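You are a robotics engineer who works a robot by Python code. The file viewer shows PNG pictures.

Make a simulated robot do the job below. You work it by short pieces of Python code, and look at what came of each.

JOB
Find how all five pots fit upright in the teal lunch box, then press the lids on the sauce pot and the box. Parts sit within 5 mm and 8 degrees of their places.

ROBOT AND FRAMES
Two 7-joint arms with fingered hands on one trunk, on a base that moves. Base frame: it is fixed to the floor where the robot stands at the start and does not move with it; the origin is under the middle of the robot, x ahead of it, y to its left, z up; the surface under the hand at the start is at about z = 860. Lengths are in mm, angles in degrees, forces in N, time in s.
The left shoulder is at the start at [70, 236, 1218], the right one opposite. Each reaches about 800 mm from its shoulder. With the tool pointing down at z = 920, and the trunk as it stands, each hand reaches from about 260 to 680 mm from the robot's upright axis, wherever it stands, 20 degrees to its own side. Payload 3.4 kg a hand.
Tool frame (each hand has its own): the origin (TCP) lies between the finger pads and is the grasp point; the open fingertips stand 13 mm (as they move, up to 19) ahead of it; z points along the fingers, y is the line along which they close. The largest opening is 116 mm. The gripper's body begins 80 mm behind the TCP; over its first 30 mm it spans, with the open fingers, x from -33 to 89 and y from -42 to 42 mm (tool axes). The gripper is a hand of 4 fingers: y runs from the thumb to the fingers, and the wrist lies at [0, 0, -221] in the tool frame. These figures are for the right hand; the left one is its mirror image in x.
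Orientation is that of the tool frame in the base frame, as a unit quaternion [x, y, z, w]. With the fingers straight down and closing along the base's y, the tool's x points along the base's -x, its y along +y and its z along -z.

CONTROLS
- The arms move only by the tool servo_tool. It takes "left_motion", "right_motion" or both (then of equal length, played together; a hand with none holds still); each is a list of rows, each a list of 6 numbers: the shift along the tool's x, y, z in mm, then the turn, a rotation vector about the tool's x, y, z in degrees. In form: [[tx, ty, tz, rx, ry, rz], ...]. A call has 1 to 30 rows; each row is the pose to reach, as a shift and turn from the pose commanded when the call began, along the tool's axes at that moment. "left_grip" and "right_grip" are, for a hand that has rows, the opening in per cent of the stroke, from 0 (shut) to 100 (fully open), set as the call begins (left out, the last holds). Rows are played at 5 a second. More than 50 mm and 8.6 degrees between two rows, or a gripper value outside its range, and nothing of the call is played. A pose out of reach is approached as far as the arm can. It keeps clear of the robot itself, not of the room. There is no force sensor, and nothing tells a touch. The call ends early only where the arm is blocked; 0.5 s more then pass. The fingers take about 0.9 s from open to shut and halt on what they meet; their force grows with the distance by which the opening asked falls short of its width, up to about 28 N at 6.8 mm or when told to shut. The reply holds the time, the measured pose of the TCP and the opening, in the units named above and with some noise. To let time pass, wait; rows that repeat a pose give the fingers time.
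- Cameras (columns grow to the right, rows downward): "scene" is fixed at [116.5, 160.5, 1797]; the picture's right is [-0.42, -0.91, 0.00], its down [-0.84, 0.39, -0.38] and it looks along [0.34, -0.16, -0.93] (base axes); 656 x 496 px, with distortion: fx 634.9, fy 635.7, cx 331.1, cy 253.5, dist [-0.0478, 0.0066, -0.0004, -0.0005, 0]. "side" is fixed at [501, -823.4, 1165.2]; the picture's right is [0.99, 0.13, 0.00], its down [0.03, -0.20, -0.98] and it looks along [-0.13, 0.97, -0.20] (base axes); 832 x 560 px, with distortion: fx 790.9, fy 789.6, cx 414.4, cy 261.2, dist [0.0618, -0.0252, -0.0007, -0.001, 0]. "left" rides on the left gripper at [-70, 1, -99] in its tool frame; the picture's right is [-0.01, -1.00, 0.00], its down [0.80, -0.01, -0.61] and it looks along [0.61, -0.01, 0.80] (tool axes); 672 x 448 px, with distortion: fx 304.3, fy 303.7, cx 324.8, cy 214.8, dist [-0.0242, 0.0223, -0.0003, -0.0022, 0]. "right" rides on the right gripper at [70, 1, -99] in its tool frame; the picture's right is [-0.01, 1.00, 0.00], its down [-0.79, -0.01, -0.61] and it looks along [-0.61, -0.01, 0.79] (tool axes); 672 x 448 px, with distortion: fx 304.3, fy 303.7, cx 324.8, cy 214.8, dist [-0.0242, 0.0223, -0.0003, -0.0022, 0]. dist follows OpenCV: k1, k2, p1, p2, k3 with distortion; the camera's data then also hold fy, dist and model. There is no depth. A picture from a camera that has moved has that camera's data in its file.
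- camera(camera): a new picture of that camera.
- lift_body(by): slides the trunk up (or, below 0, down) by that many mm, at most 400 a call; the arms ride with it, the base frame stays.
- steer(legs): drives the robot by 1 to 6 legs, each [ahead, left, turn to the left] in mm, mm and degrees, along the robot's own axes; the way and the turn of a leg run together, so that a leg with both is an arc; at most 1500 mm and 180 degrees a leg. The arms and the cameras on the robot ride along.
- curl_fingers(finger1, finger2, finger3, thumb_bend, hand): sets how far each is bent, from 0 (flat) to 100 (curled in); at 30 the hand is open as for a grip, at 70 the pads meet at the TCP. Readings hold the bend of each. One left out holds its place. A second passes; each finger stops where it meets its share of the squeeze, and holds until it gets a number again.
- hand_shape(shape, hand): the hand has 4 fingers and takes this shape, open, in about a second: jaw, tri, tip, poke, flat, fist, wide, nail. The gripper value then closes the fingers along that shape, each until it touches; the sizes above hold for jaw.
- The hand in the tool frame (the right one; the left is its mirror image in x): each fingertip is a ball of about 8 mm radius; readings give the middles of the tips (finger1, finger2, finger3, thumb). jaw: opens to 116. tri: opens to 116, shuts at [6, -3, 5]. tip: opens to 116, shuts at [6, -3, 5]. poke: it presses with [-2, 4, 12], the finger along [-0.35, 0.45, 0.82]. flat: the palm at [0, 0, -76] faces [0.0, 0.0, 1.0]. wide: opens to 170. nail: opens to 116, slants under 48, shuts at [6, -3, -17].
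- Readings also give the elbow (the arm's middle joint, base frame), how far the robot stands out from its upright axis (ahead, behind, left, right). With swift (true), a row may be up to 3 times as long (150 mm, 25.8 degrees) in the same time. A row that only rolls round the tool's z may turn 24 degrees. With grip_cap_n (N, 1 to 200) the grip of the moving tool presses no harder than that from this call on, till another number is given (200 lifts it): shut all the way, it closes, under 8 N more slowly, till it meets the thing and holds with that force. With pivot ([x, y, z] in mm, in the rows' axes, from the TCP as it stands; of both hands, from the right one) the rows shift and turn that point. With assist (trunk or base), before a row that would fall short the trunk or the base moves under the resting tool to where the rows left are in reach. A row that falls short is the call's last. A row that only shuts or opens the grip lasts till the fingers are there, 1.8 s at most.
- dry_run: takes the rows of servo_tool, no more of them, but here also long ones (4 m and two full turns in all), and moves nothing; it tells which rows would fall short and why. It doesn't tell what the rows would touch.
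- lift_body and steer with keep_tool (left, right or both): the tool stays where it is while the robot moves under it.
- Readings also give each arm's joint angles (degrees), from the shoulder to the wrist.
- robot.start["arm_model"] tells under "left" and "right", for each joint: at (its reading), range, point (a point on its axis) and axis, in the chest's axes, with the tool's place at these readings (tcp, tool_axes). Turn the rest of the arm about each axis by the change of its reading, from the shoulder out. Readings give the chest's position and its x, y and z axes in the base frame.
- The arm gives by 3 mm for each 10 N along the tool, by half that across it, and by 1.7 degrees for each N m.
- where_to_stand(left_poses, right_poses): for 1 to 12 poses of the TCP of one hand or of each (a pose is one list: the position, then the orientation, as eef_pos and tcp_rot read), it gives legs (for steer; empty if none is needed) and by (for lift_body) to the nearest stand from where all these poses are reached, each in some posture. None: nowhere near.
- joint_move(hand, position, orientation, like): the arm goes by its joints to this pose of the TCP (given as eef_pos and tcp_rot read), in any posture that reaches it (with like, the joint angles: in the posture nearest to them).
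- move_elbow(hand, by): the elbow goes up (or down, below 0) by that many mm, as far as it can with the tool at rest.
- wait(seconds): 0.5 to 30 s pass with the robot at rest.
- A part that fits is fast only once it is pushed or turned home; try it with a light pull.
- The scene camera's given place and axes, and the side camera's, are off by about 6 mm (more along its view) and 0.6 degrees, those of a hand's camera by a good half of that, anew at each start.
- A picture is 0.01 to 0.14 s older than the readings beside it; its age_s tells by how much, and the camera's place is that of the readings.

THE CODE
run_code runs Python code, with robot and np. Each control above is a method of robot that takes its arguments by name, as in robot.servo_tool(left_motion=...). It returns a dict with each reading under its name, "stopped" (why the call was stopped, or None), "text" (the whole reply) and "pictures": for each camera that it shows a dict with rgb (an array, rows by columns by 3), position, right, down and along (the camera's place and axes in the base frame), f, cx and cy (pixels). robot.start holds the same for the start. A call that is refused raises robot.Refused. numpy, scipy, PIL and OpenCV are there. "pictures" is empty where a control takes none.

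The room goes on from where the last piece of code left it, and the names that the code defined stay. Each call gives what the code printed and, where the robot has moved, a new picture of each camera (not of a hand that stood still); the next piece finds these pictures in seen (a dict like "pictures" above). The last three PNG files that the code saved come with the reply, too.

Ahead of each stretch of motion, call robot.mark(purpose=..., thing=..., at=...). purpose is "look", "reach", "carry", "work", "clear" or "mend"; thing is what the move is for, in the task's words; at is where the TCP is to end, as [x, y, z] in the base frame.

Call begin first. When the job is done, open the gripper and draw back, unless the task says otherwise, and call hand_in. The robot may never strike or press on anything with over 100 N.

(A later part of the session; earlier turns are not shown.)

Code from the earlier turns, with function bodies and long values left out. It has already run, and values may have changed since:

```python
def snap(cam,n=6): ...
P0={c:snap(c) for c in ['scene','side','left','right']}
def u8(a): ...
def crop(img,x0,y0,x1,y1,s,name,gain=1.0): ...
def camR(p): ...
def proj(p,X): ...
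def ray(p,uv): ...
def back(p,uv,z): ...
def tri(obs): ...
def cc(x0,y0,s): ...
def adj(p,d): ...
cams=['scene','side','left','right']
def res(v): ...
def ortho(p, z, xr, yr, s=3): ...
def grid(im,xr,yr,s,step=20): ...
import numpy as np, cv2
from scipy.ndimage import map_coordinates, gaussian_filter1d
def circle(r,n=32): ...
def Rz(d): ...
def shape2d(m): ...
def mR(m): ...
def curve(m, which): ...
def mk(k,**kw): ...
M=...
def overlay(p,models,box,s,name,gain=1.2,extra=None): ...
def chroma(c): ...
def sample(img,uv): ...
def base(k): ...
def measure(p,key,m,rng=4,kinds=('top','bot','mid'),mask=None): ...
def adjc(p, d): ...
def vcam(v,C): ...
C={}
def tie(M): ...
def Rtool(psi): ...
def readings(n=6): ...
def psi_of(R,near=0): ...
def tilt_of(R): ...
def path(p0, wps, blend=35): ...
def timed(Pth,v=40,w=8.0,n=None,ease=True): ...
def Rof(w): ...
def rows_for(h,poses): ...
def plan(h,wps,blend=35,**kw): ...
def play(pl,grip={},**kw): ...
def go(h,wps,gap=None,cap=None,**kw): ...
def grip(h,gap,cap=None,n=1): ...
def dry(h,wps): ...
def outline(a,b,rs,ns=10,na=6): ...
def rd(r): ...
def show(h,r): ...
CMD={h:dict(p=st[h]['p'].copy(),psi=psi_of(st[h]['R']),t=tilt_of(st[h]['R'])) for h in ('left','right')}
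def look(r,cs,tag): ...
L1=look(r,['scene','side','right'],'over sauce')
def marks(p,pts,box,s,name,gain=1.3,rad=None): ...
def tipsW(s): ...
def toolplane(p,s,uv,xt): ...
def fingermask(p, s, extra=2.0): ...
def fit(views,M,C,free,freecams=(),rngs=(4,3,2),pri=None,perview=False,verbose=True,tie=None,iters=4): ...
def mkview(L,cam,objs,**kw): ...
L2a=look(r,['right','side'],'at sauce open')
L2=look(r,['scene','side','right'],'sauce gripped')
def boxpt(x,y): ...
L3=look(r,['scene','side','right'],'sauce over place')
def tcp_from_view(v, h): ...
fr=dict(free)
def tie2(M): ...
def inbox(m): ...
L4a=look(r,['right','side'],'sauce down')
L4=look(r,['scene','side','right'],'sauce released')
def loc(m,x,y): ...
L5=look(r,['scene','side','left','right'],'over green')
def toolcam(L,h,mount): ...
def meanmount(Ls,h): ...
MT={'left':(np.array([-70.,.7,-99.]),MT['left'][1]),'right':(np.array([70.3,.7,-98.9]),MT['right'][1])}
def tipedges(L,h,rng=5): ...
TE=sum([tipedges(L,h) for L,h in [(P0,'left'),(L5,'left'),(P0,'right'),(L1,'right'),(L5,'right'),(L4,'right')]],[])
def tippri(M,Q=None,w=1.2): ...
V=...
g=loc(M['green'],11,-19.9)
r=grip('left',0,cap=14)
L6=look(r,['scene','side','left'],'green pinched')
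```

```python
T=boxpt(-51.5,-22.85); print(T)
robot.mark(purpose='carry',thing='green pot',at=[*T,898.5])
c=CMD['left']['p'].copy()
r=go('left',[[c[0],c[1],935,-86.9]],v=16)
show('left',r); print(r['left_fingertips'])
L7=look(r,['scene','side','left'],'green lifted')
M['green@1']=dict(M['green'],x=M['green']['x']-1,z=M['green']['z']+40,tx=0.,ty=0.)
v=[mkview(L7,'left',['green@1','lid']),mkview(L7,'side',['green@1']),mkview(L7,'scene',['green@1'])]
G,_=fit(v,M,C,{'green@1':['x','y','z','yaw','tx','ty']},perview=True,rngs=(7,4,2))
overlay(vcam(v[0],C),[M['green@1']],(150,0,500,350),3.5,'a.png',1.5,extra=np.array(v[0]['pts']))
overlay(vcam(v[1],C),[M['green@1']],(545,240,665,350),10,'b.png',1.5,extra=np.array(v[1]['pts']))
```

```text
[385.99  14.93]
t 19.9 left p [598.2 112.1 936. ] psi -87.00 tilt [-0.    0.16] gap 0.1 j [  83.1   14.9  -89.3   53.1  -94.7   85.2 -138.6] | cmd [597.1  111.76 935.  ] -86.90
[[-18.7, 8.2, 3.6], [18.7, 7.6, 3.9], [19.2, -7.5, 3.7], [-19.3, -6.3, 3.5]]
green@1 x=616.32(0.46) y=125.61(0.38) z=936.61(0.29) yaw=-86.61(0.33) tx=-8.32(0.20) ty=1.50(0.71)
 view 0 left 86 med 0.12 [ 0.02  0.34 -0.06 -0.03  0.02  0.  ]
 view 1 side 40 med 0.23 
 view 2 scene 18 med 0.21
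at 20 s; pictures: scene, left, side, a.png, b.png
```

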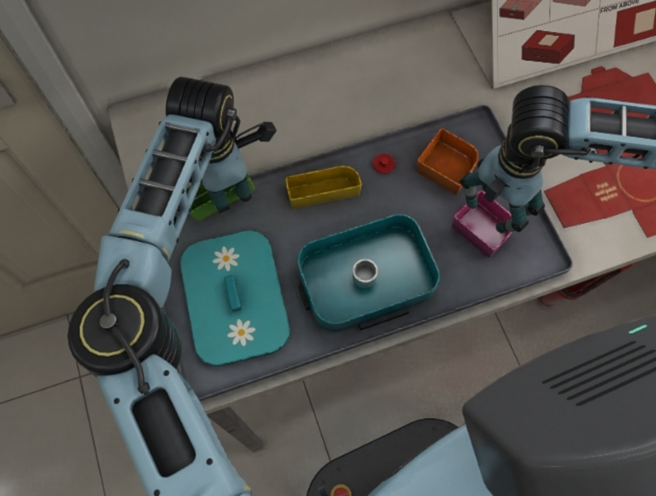

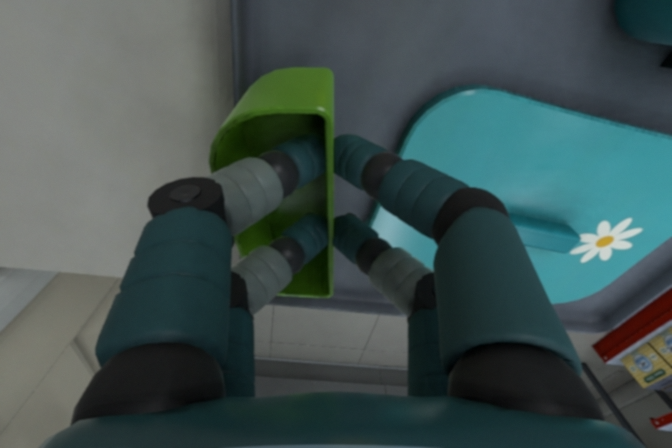

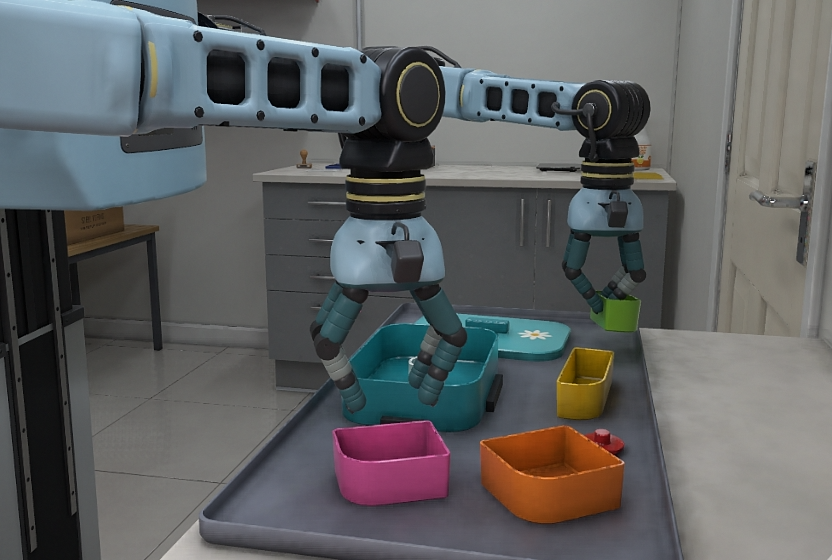

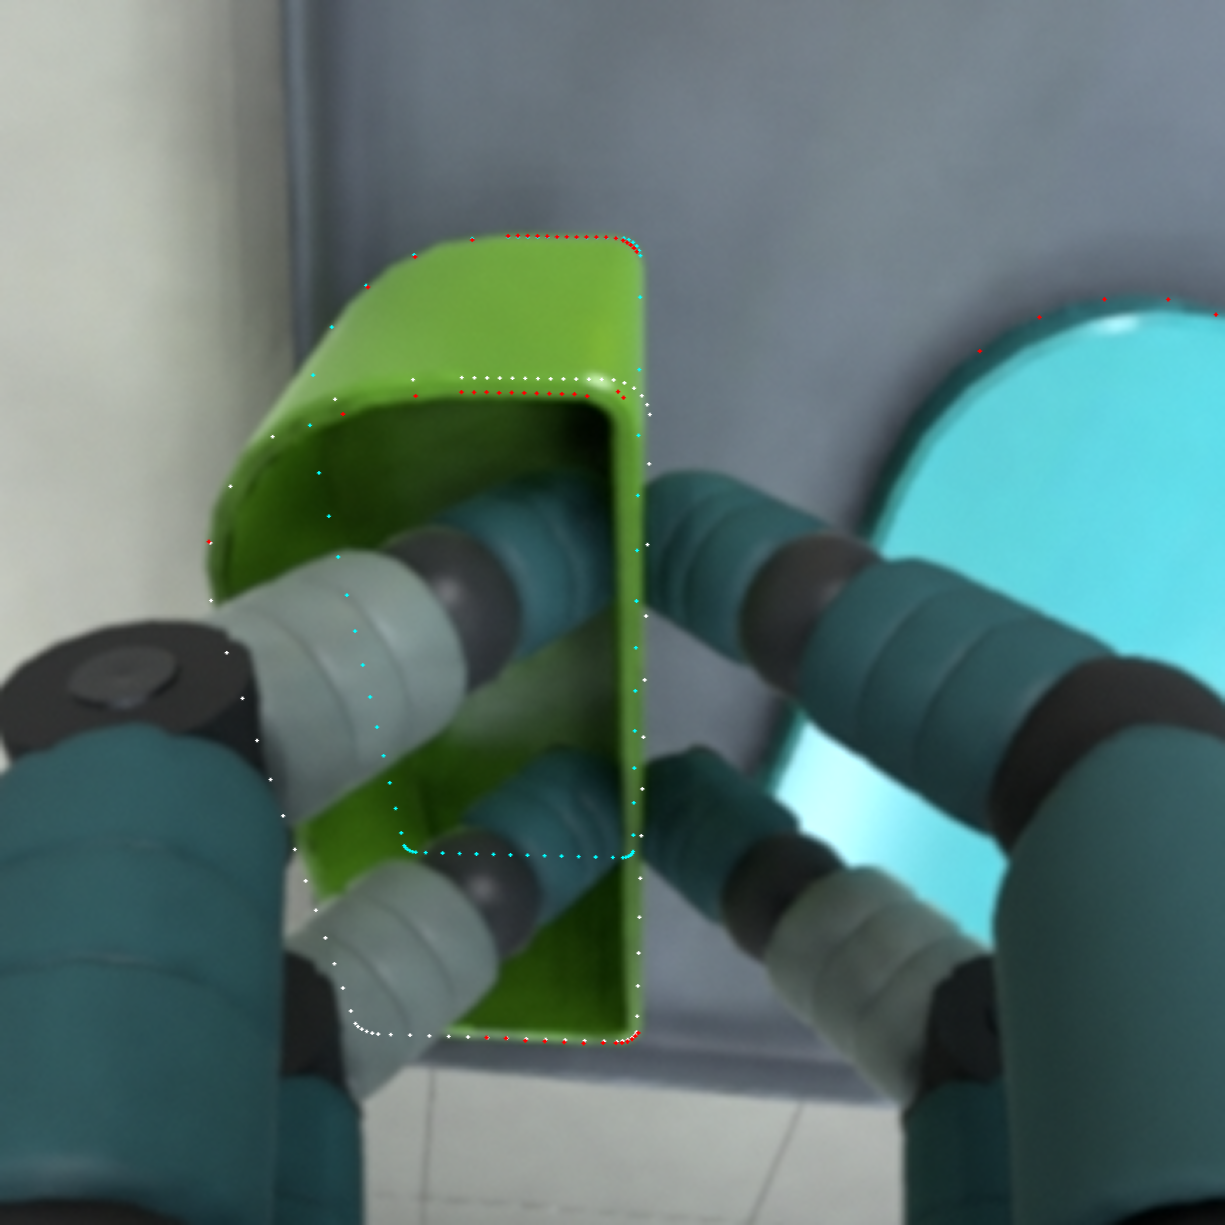

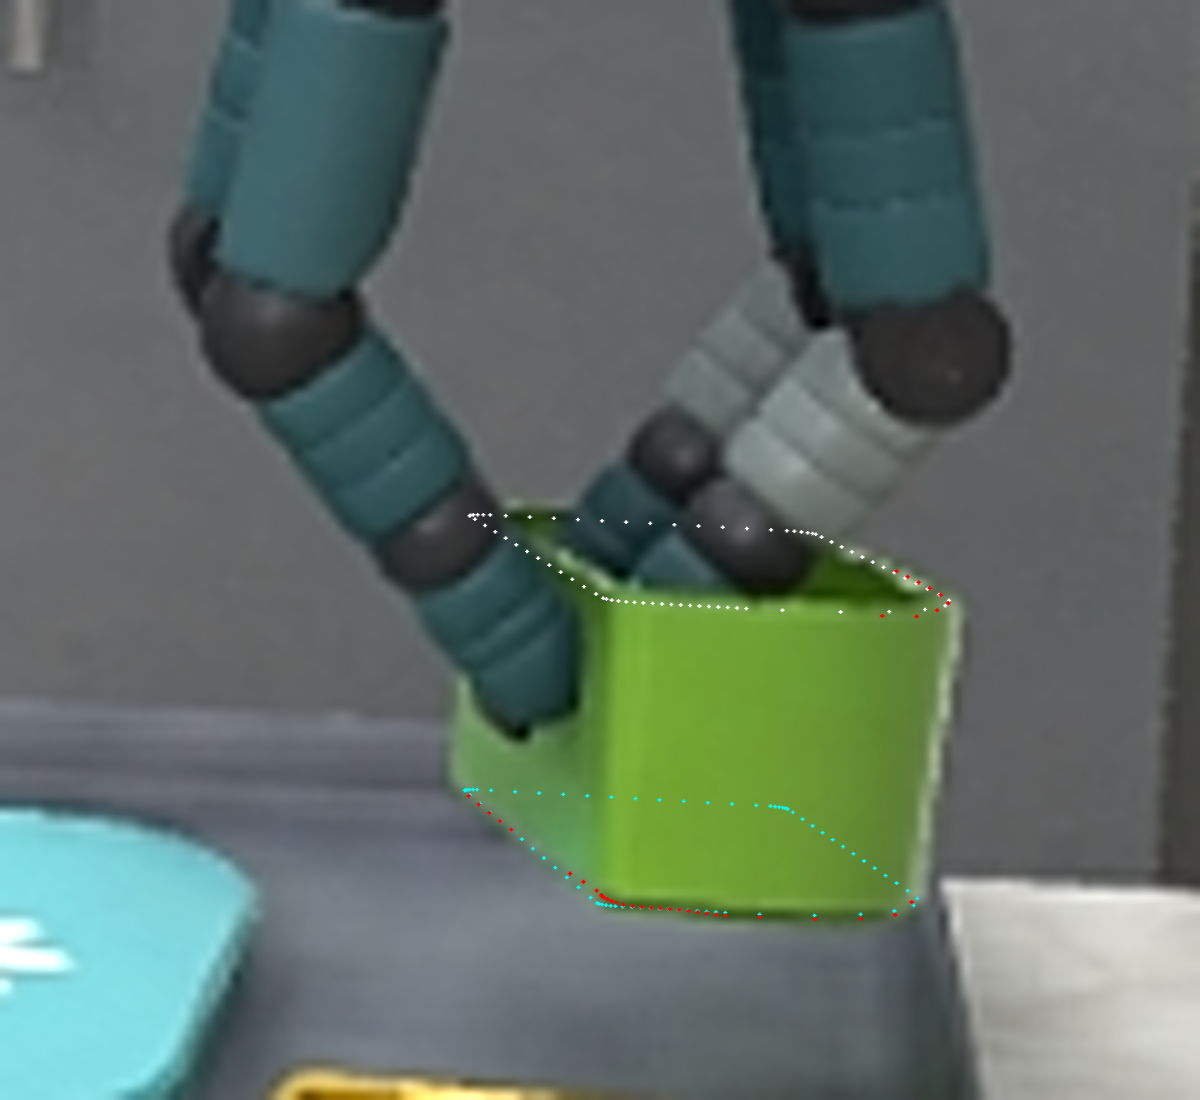

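```python
Lx=dict(L7); Lx['left']=snap('left',3); Lx['side']=snap('side',3)
print(Lx['left']['position'],L7['left']['position'],Lx['left']['age_s'],L7['left']['age_s'])
M['green@2']=dict(M['green@1'])
v=[mkview(Lx,'left',['green@2','lid']),mkview(Lx,'side',['green@2'])]
G,_=fit(v,M,C,{'green@2':['x','y','z','yaw','tx','ty']},perview=True,rngs=(4,2))
M['green@0']=dict(M['green'],x=M['green']['x']-1,tx=0.,ty=0.)
v=[mkview(L6,'left',['green@0','lid']),mkview(L6,'side',['green@0'])]
G,_=fit(v,M,C,{'green@0':['x','y','z','yaw','tx','ty']},perview=True,rngs=(6,4,2))
print(r['text'])
crop(Lx['left']['rgb'],270,100,400,310,6,'a.png',2.0)
```

```text
[ 601.    43.  1033.2] [ 601.    43.  1033.2] 0.022 0.022
green@2 x=616.40(0.54) y=125.54(0.41) z=936.63(0.29) yaw=-86.61(0.34) tx=-8.33(0.20) ty=1.68(0.74)
 view 0 left 83 med 0.12 [-0.06  0.31 -0.13 -0.04  0.02  0.01]
 view 1 side 42 med 0.21 
green@0 x=615.17(0.42) y=123.12(0.38) z=902.06(0.36) yaw=-86.15(0.23) tx=-0.12(0.24) ty=0.28(0.62)
 view 0 left 79 med 0.20 [-0.19 -0.04 -0.09  0.01 -0.1  -0.06]
 view 1 side 25 med 0.41 
t: 19.9
left_eef_pos: [598.2, 112.1, 936.0]
left_tcp_rot: [0.688, 0.725, -0.001, -0.001]
left_finger_gap: 0.1
left_shape: jaw
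left_bend: [70.0, 71.0, 71.0, 71.0]
left_fingertips: [[-18.7, 8.2, 3.6], [18.7, 7.6, 3.9], [19.2, -7.5, 3.7], [-19.3, -6.3, 3.5]]
left_joint angles: [83.1, 14.9, -89.3, 53.1, -94.7, 85.2, -138.6]
left_elbow: [339.9, 278.6, 1187.2]
right_eef_pos: [400.1, -246.6, 950.2]
right_tcp_rot: [0.821, -0.572, 0.0, -0.001]
right_finger_gap: 40.1
right_shape: jaw
right_bend: [56.0, 56.0, 56.0, 56.0]
right_fingertips: [[18.5, 28.3, 5.3], [-19.2, 28.0, 4.9], [-19.1, -28.4, 5.0], [17.8, -28.1, 4.6]]
right_joint angles: [77.3, 67.3, -84.9, 122.4, -98.0, 86.9, 34.7]
right_elbow: [199.5, -477.3, 1194.4]
left joints allow a turn about the tool's z of: [30.0, -310.0]
trunk travel left (down, up): [-725.0, 215.0]
robot x, y, heading: [2.7, -2.4, 0.4]
stands out: [648.0, 263.0, 343.0, 544.0]
chest position: [3.9, -1.6, 1218.8]
chest axes: [[1.0, 0.0, -0.0031], [0.0, 1.0, 0.0008], [0.0031, -0.0008, 1.0]]
at 20 s; pictures: a.png
```

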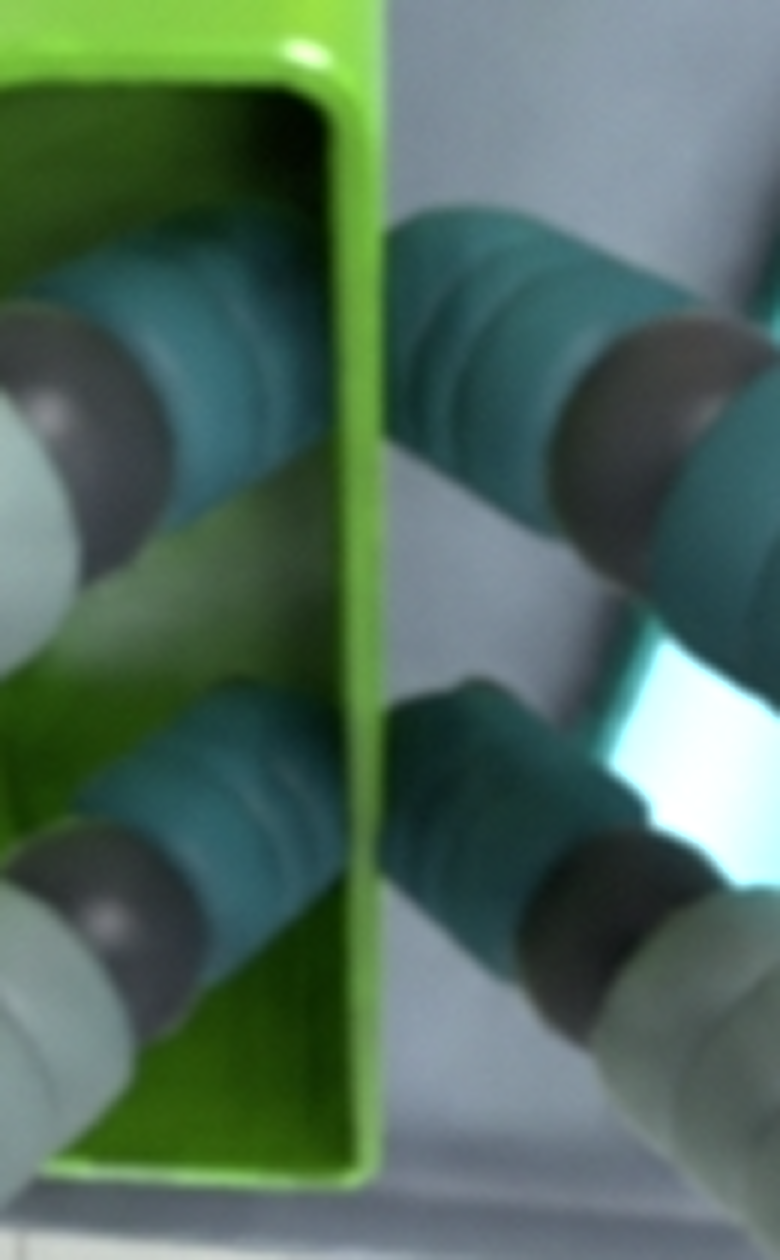

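```python
robot.mark(purpose='mend',thing='green pot',at=[597,112,895])
c=CMD['left']['p'].copy()
r=go('left',[[c[0],c[1],915,-86.9]],n=2,ease=False)
show('left',r); print(r['left_fingertips'])
L8=look(r,['side','left'],'green lowered')
M['green@2']=dict(M['green@1'],z=M['green@1']['z']-21)
v=[mkview(L8,'left',['green@2','lid']),mkview(L8,'side',['green@2'])]
G,_=fit(v,M,C,{'green@2':['x','y','z','yaw','tx','ty']},perview=True,rngs=(7,4,2))
overlay(vcam(v[0],C),[M['green@2']],(150,0,500,350),3.5,'a.png',1.5,extra=np.array(v[0]['pts']))
overlay(vcam(v[1],C),[M['green@2']],(545,260,665,370),10,'b.png',1.5,extra=np.array(v[1]['pts']))
```

```text
t 21.0 left p [596.4 111.3 915.4] psi -87.00 tilt [-0.    0.16] gap 0.1 j [  81.3   14.4  -90.    52.2  -95.4   83.2 -138.8] | cmd [597.1  111.76 915.  ] -86.90
[[-18.7, 8.2, 3.6], [18.7, 7.6, 3.9], [19.2, -7.5, 3.7], [-19.3, -6.3, 3.5]]
green@2 x=615.53(0.52) y=124.87(0.39) z=916.63(0.30) yaw=-85.91(0.29) tx=-8.47(0.20) ty=3.26(0.60)
 view 0 left 82 med 0.17 [-0.03 -0.76  0.09  0.05 -0.03 -0.04]
 view 1 side 39 med 0.22
at 21 s; pictures: scene, left, side, a.png, b.png
```

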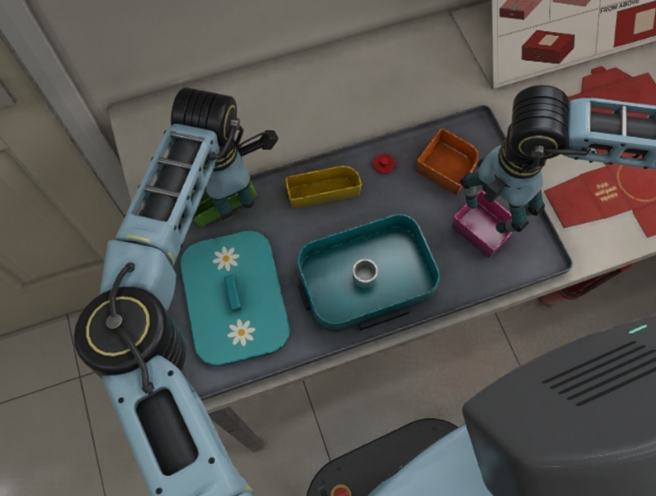

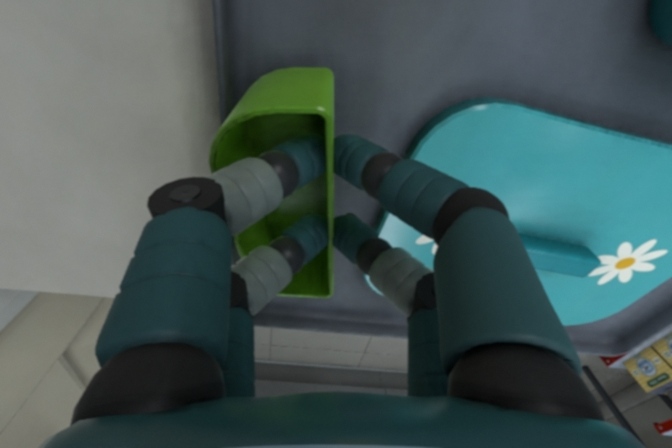

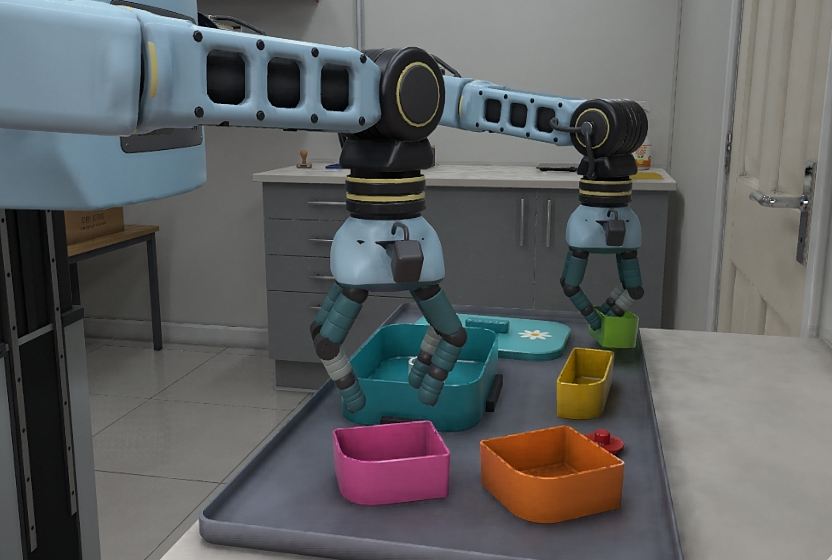

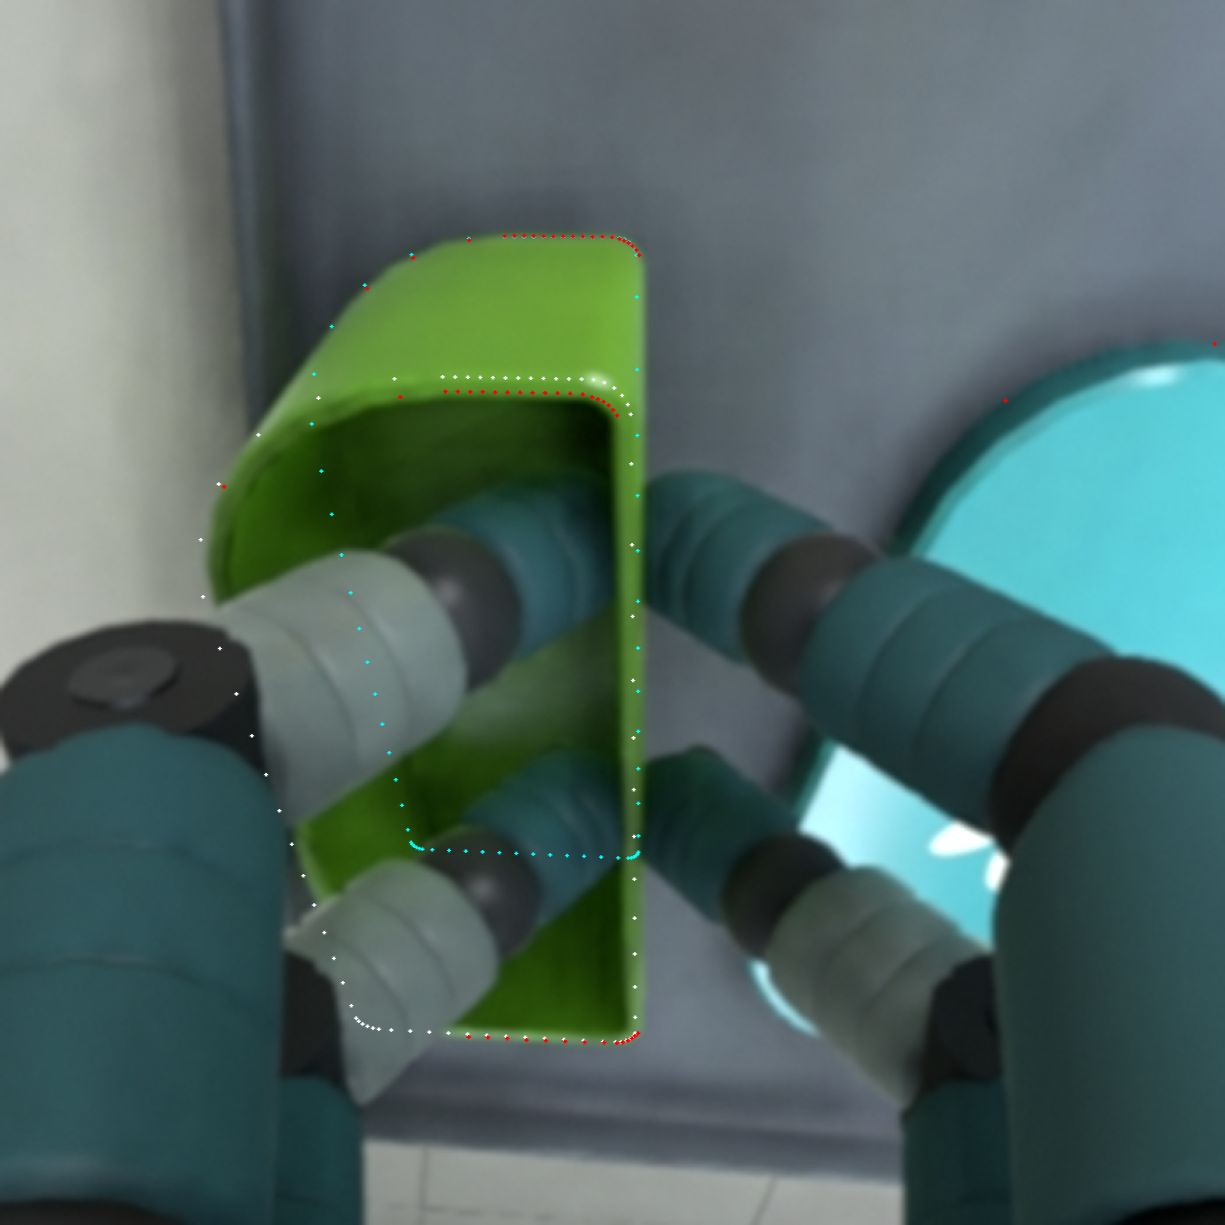

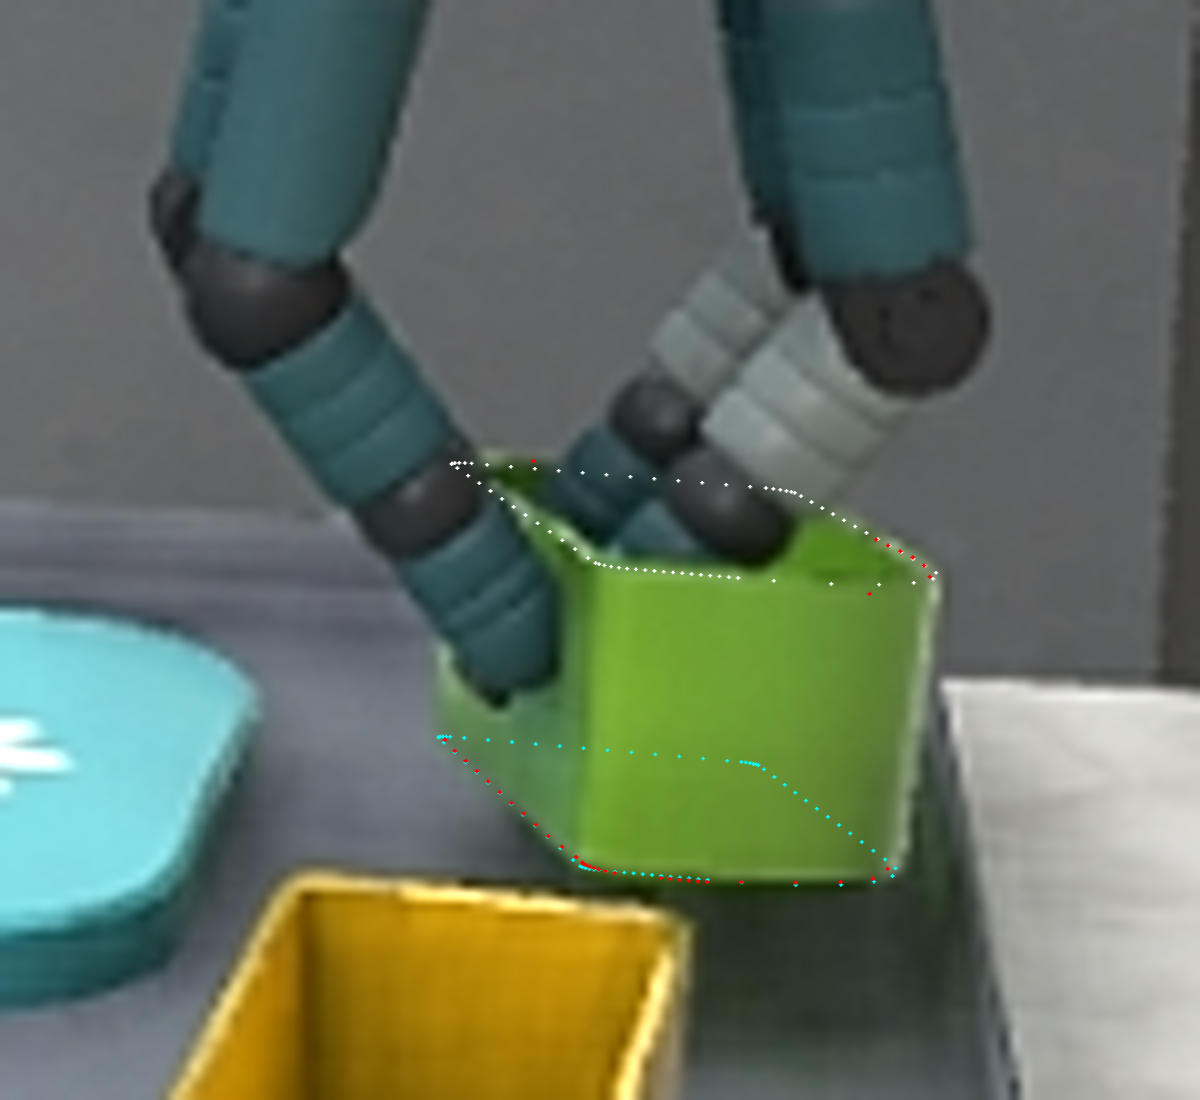

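```python
c=CMD['left']['p'].copy()
r=go('left',[[c[0],c[1],899,-86.9]],v=8)
show('left',r)
r=go('left',[[c[0],c[1],897,-86.9],[c[0],c[1],889,-86.9]],gap=9,n=4,blend=1)
show('left',r)
r=grip('left',0,cap=200,n=3)
show('left',r); print(r['left_fingertips'])
L9=look(r,['side','left'],'green regripped')
M['green@0'].update(tx=0.,ty=0.)
v=[mkview(L9,'left',['green@0','lid']),mkview(L9,'side',['green@0'])]
G,_=fit(v,M,C,{'green@0':['x','y','z','yaw','tx','ty']},perview=True,rngs=(8,4,2))
overlay(vcam(v[0],C),[M['green@0']],(150,0,500,350),3.5,'a.png',1.5,extra=np.array(v[0]['pts']))
robot.mark(purpose='carry',thing='green pot',at=[*T,892.5])
r=go('left',[[c[0],c[1],905,-86.9]],v=7)
show('left',r); print(r['left_fingertips'])
L10=look(r,['side','left'],'green lifted 2')
M['green@1']=dict(M['green@0'],z=M['green@0']['z']+16)
v=[mkview(L10,'left',['green@1','lid']),mkview(L10,'side',['green@1'])]
G,_=fit(v,M,C,{'green@1':['x','y','z','yaw','tx','ty']},perview=True,rngs=(8,4,2))
overlay(vcam(v[0],C),[M['green@1']],(150,0,500,350),3.5,'b.png',1.5,extra=np.array(v[0]['pts']))
```

```text
t 22.1 left p [594.5 110.9 903.2] psi -86.92 tilt [0.56 0.1 ] gap 0.1 j [  80.1   13.3  -90.6   50.3  -96.    81.9 -139.5] | cmd [597.1  111.76 899.  ] -86.90
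t 23.4 left p [596.7 111.3 888.8] psi -86.92 tilt [-0.    0.16] gap 8.6 j [  78.7   12.9  -90.8   49.3  -96.2   80.4 -139.9] | cmd [597.1  111.76 889.  ] -86.90
t 24.6 left p [596.7 111.1 889. ] psi -86.92 tilt [0.08 0.08] gap 0.0 j [  78.8   12.9  -90.9   49.4  -96.3   80.4 -139.9] | cmd [597.1  111.76 889.  ] -86.90
[[-19.0, 5.9, 4.6], [18.6, 6.6, 4.1], [19.4, -5.8, 4.4], [-18.6, -5.4, 2.5]]
green@0 x=614.27(0.37) y=122.57(0.40) z=902.93(0.38) yaw=-87.19(0.37) tx=-0.65(0.24) ty=2.02(0.82)
 view 0 left 66 med 0.24 [-0.36  0.11 -0.4  -0.03 -0.06 -0.01]
 view 1 side 29 med 0.18 
t 25.9 left p [594.6 111.1 906.2] psi -86.92 tilt [-0.09  0.24] gap 0.0 j [  80.4   14.1  -90.3   51.8  -95.8   82.1 -138.9] | cmd [597.1  111.76 905.  ] -86.90
[[-19.0, 5.9, 4.6], [18.6, 6.6, 4.1], [19.4, -5.8, 4.4], [-18.6, -5.4, 2.5]]
green@1 x=613.40(0.38) y=122.65(0.40) z=919.57(0.38) yaw=-87.30(0.37) tx=-1.00(0.24) ty=3.73(0.78)
 view 0 left 70 med 0.19 [-0.18  0.86  0.04 -0.06 -0.09 -0.02]
 view 1 side 35 med 0.34
at 26 s; pictures: scene, left, side, a.png, b.png
```

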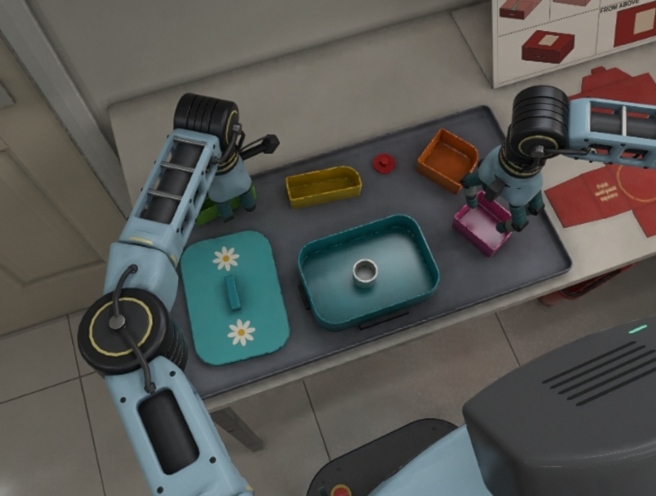

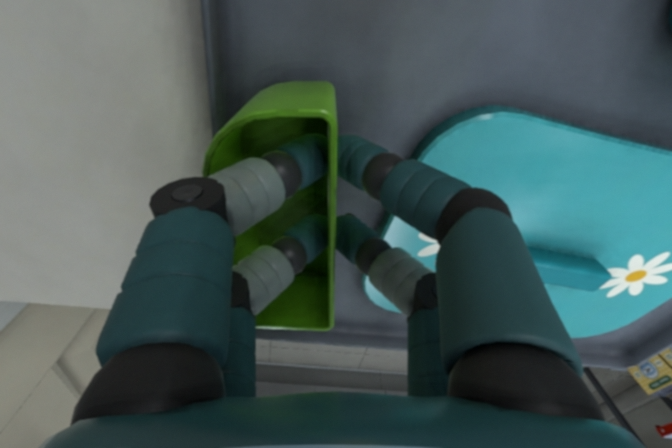

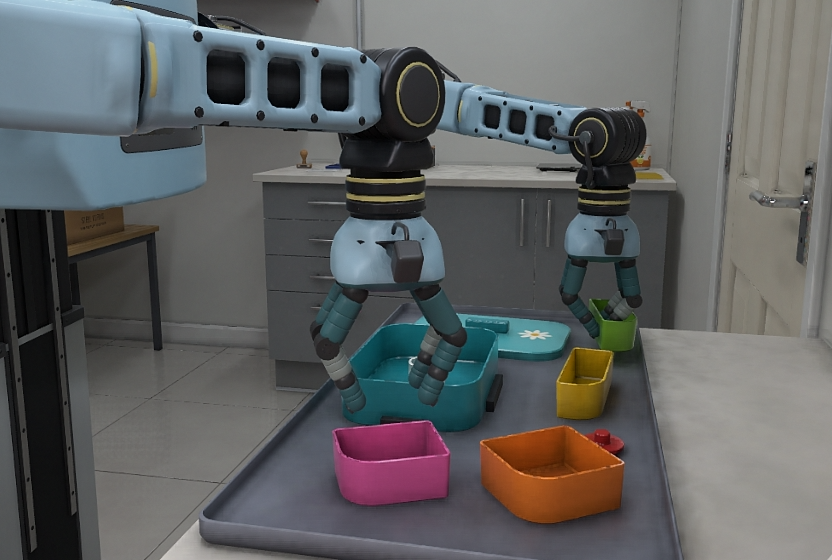

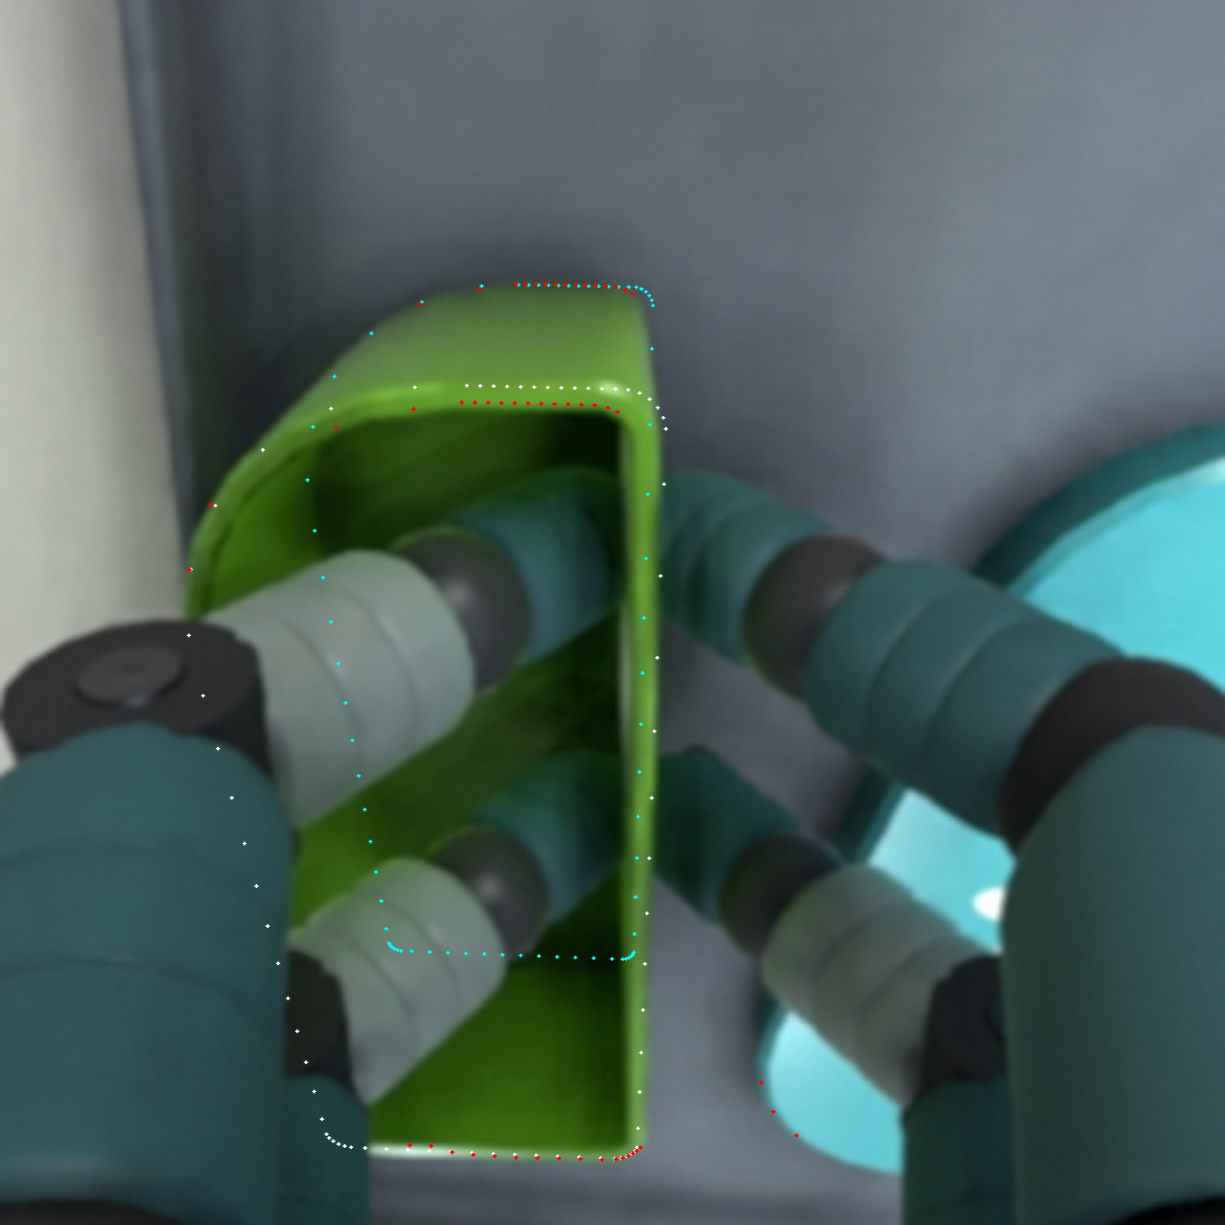

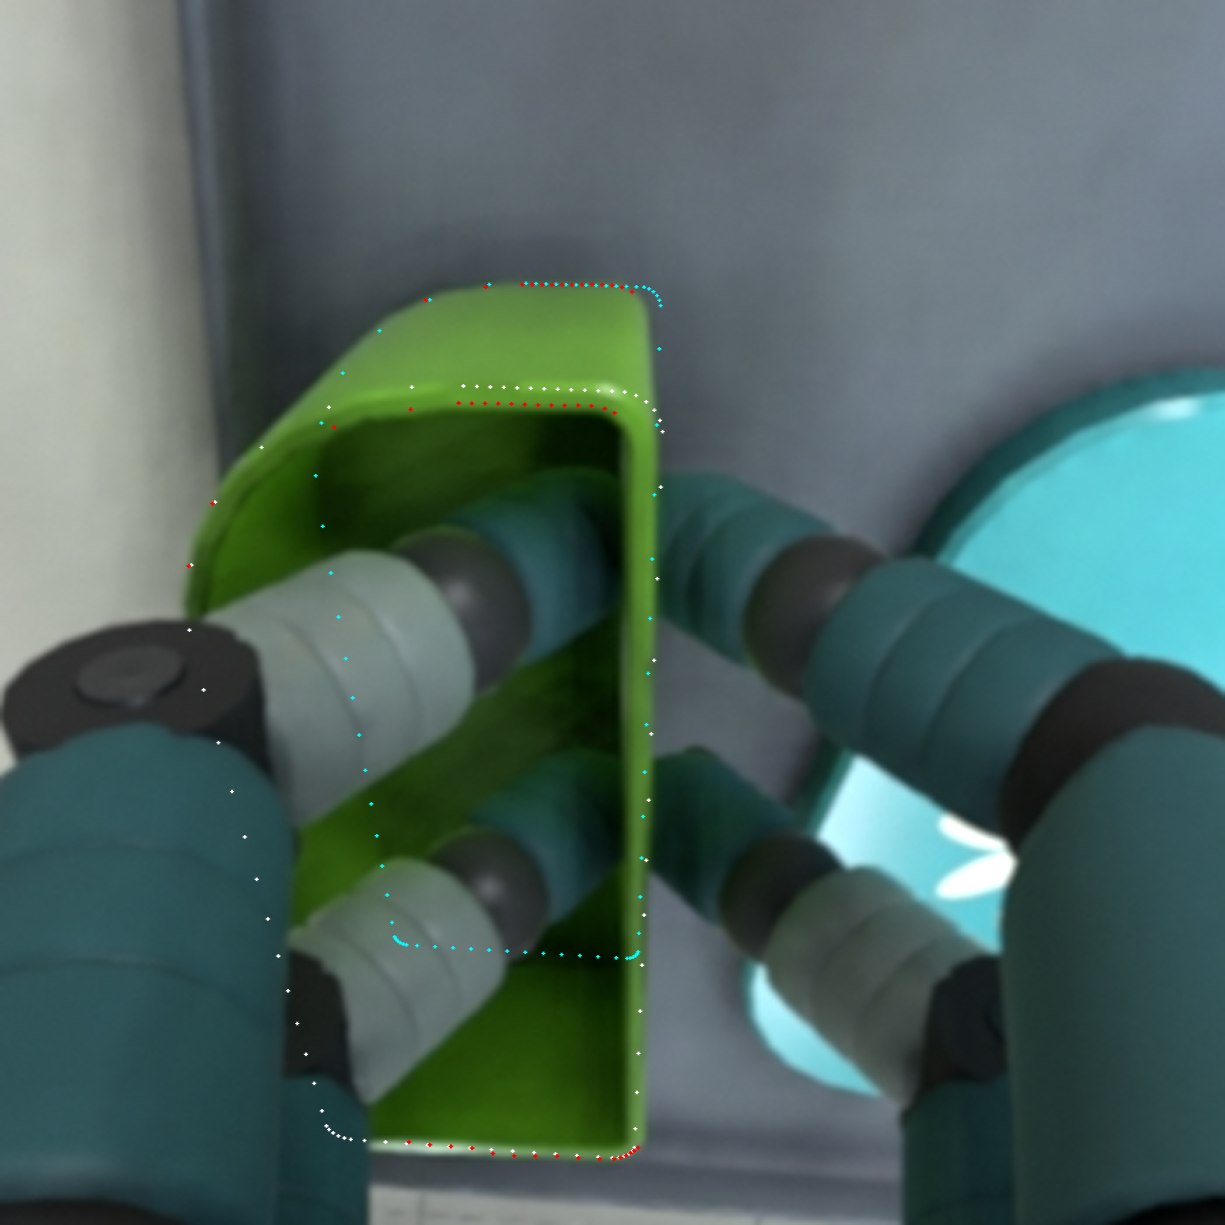

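```python
c=CMD['left']['p'].copy()
T=boxpt(-51,-23.3); print(T)
pl=plan('left',[[c[0],c[1],958,-82],[T[0],T[1],958,82],[T[0],T[1],941,85]],blend=25,v=30); print(len(pl))
r=play({'left':pl})
show('left',r); print(r['left_fingertips'])
L11=look(r,['scene','side','left'],'green over place')
```

```text
[385.5   14.47]
24
t 31.1 left p [382.9  12.7 941.8] psi 84.73 tilt [-0.15  0.17] gap 0.0 j [  77.4   22.8  -87.6  108.4 -101.7   91.    80.1] | cmd [385.5   14.47 941.  ] 85.00
[[-19.0, 5.9, 4.6], [18.6, 6.6, 4.1], [19.4, -5.8, 4.4], [-18.6, -5.4, 2.5]]
at 31 s; pictures: scene, left, side
```

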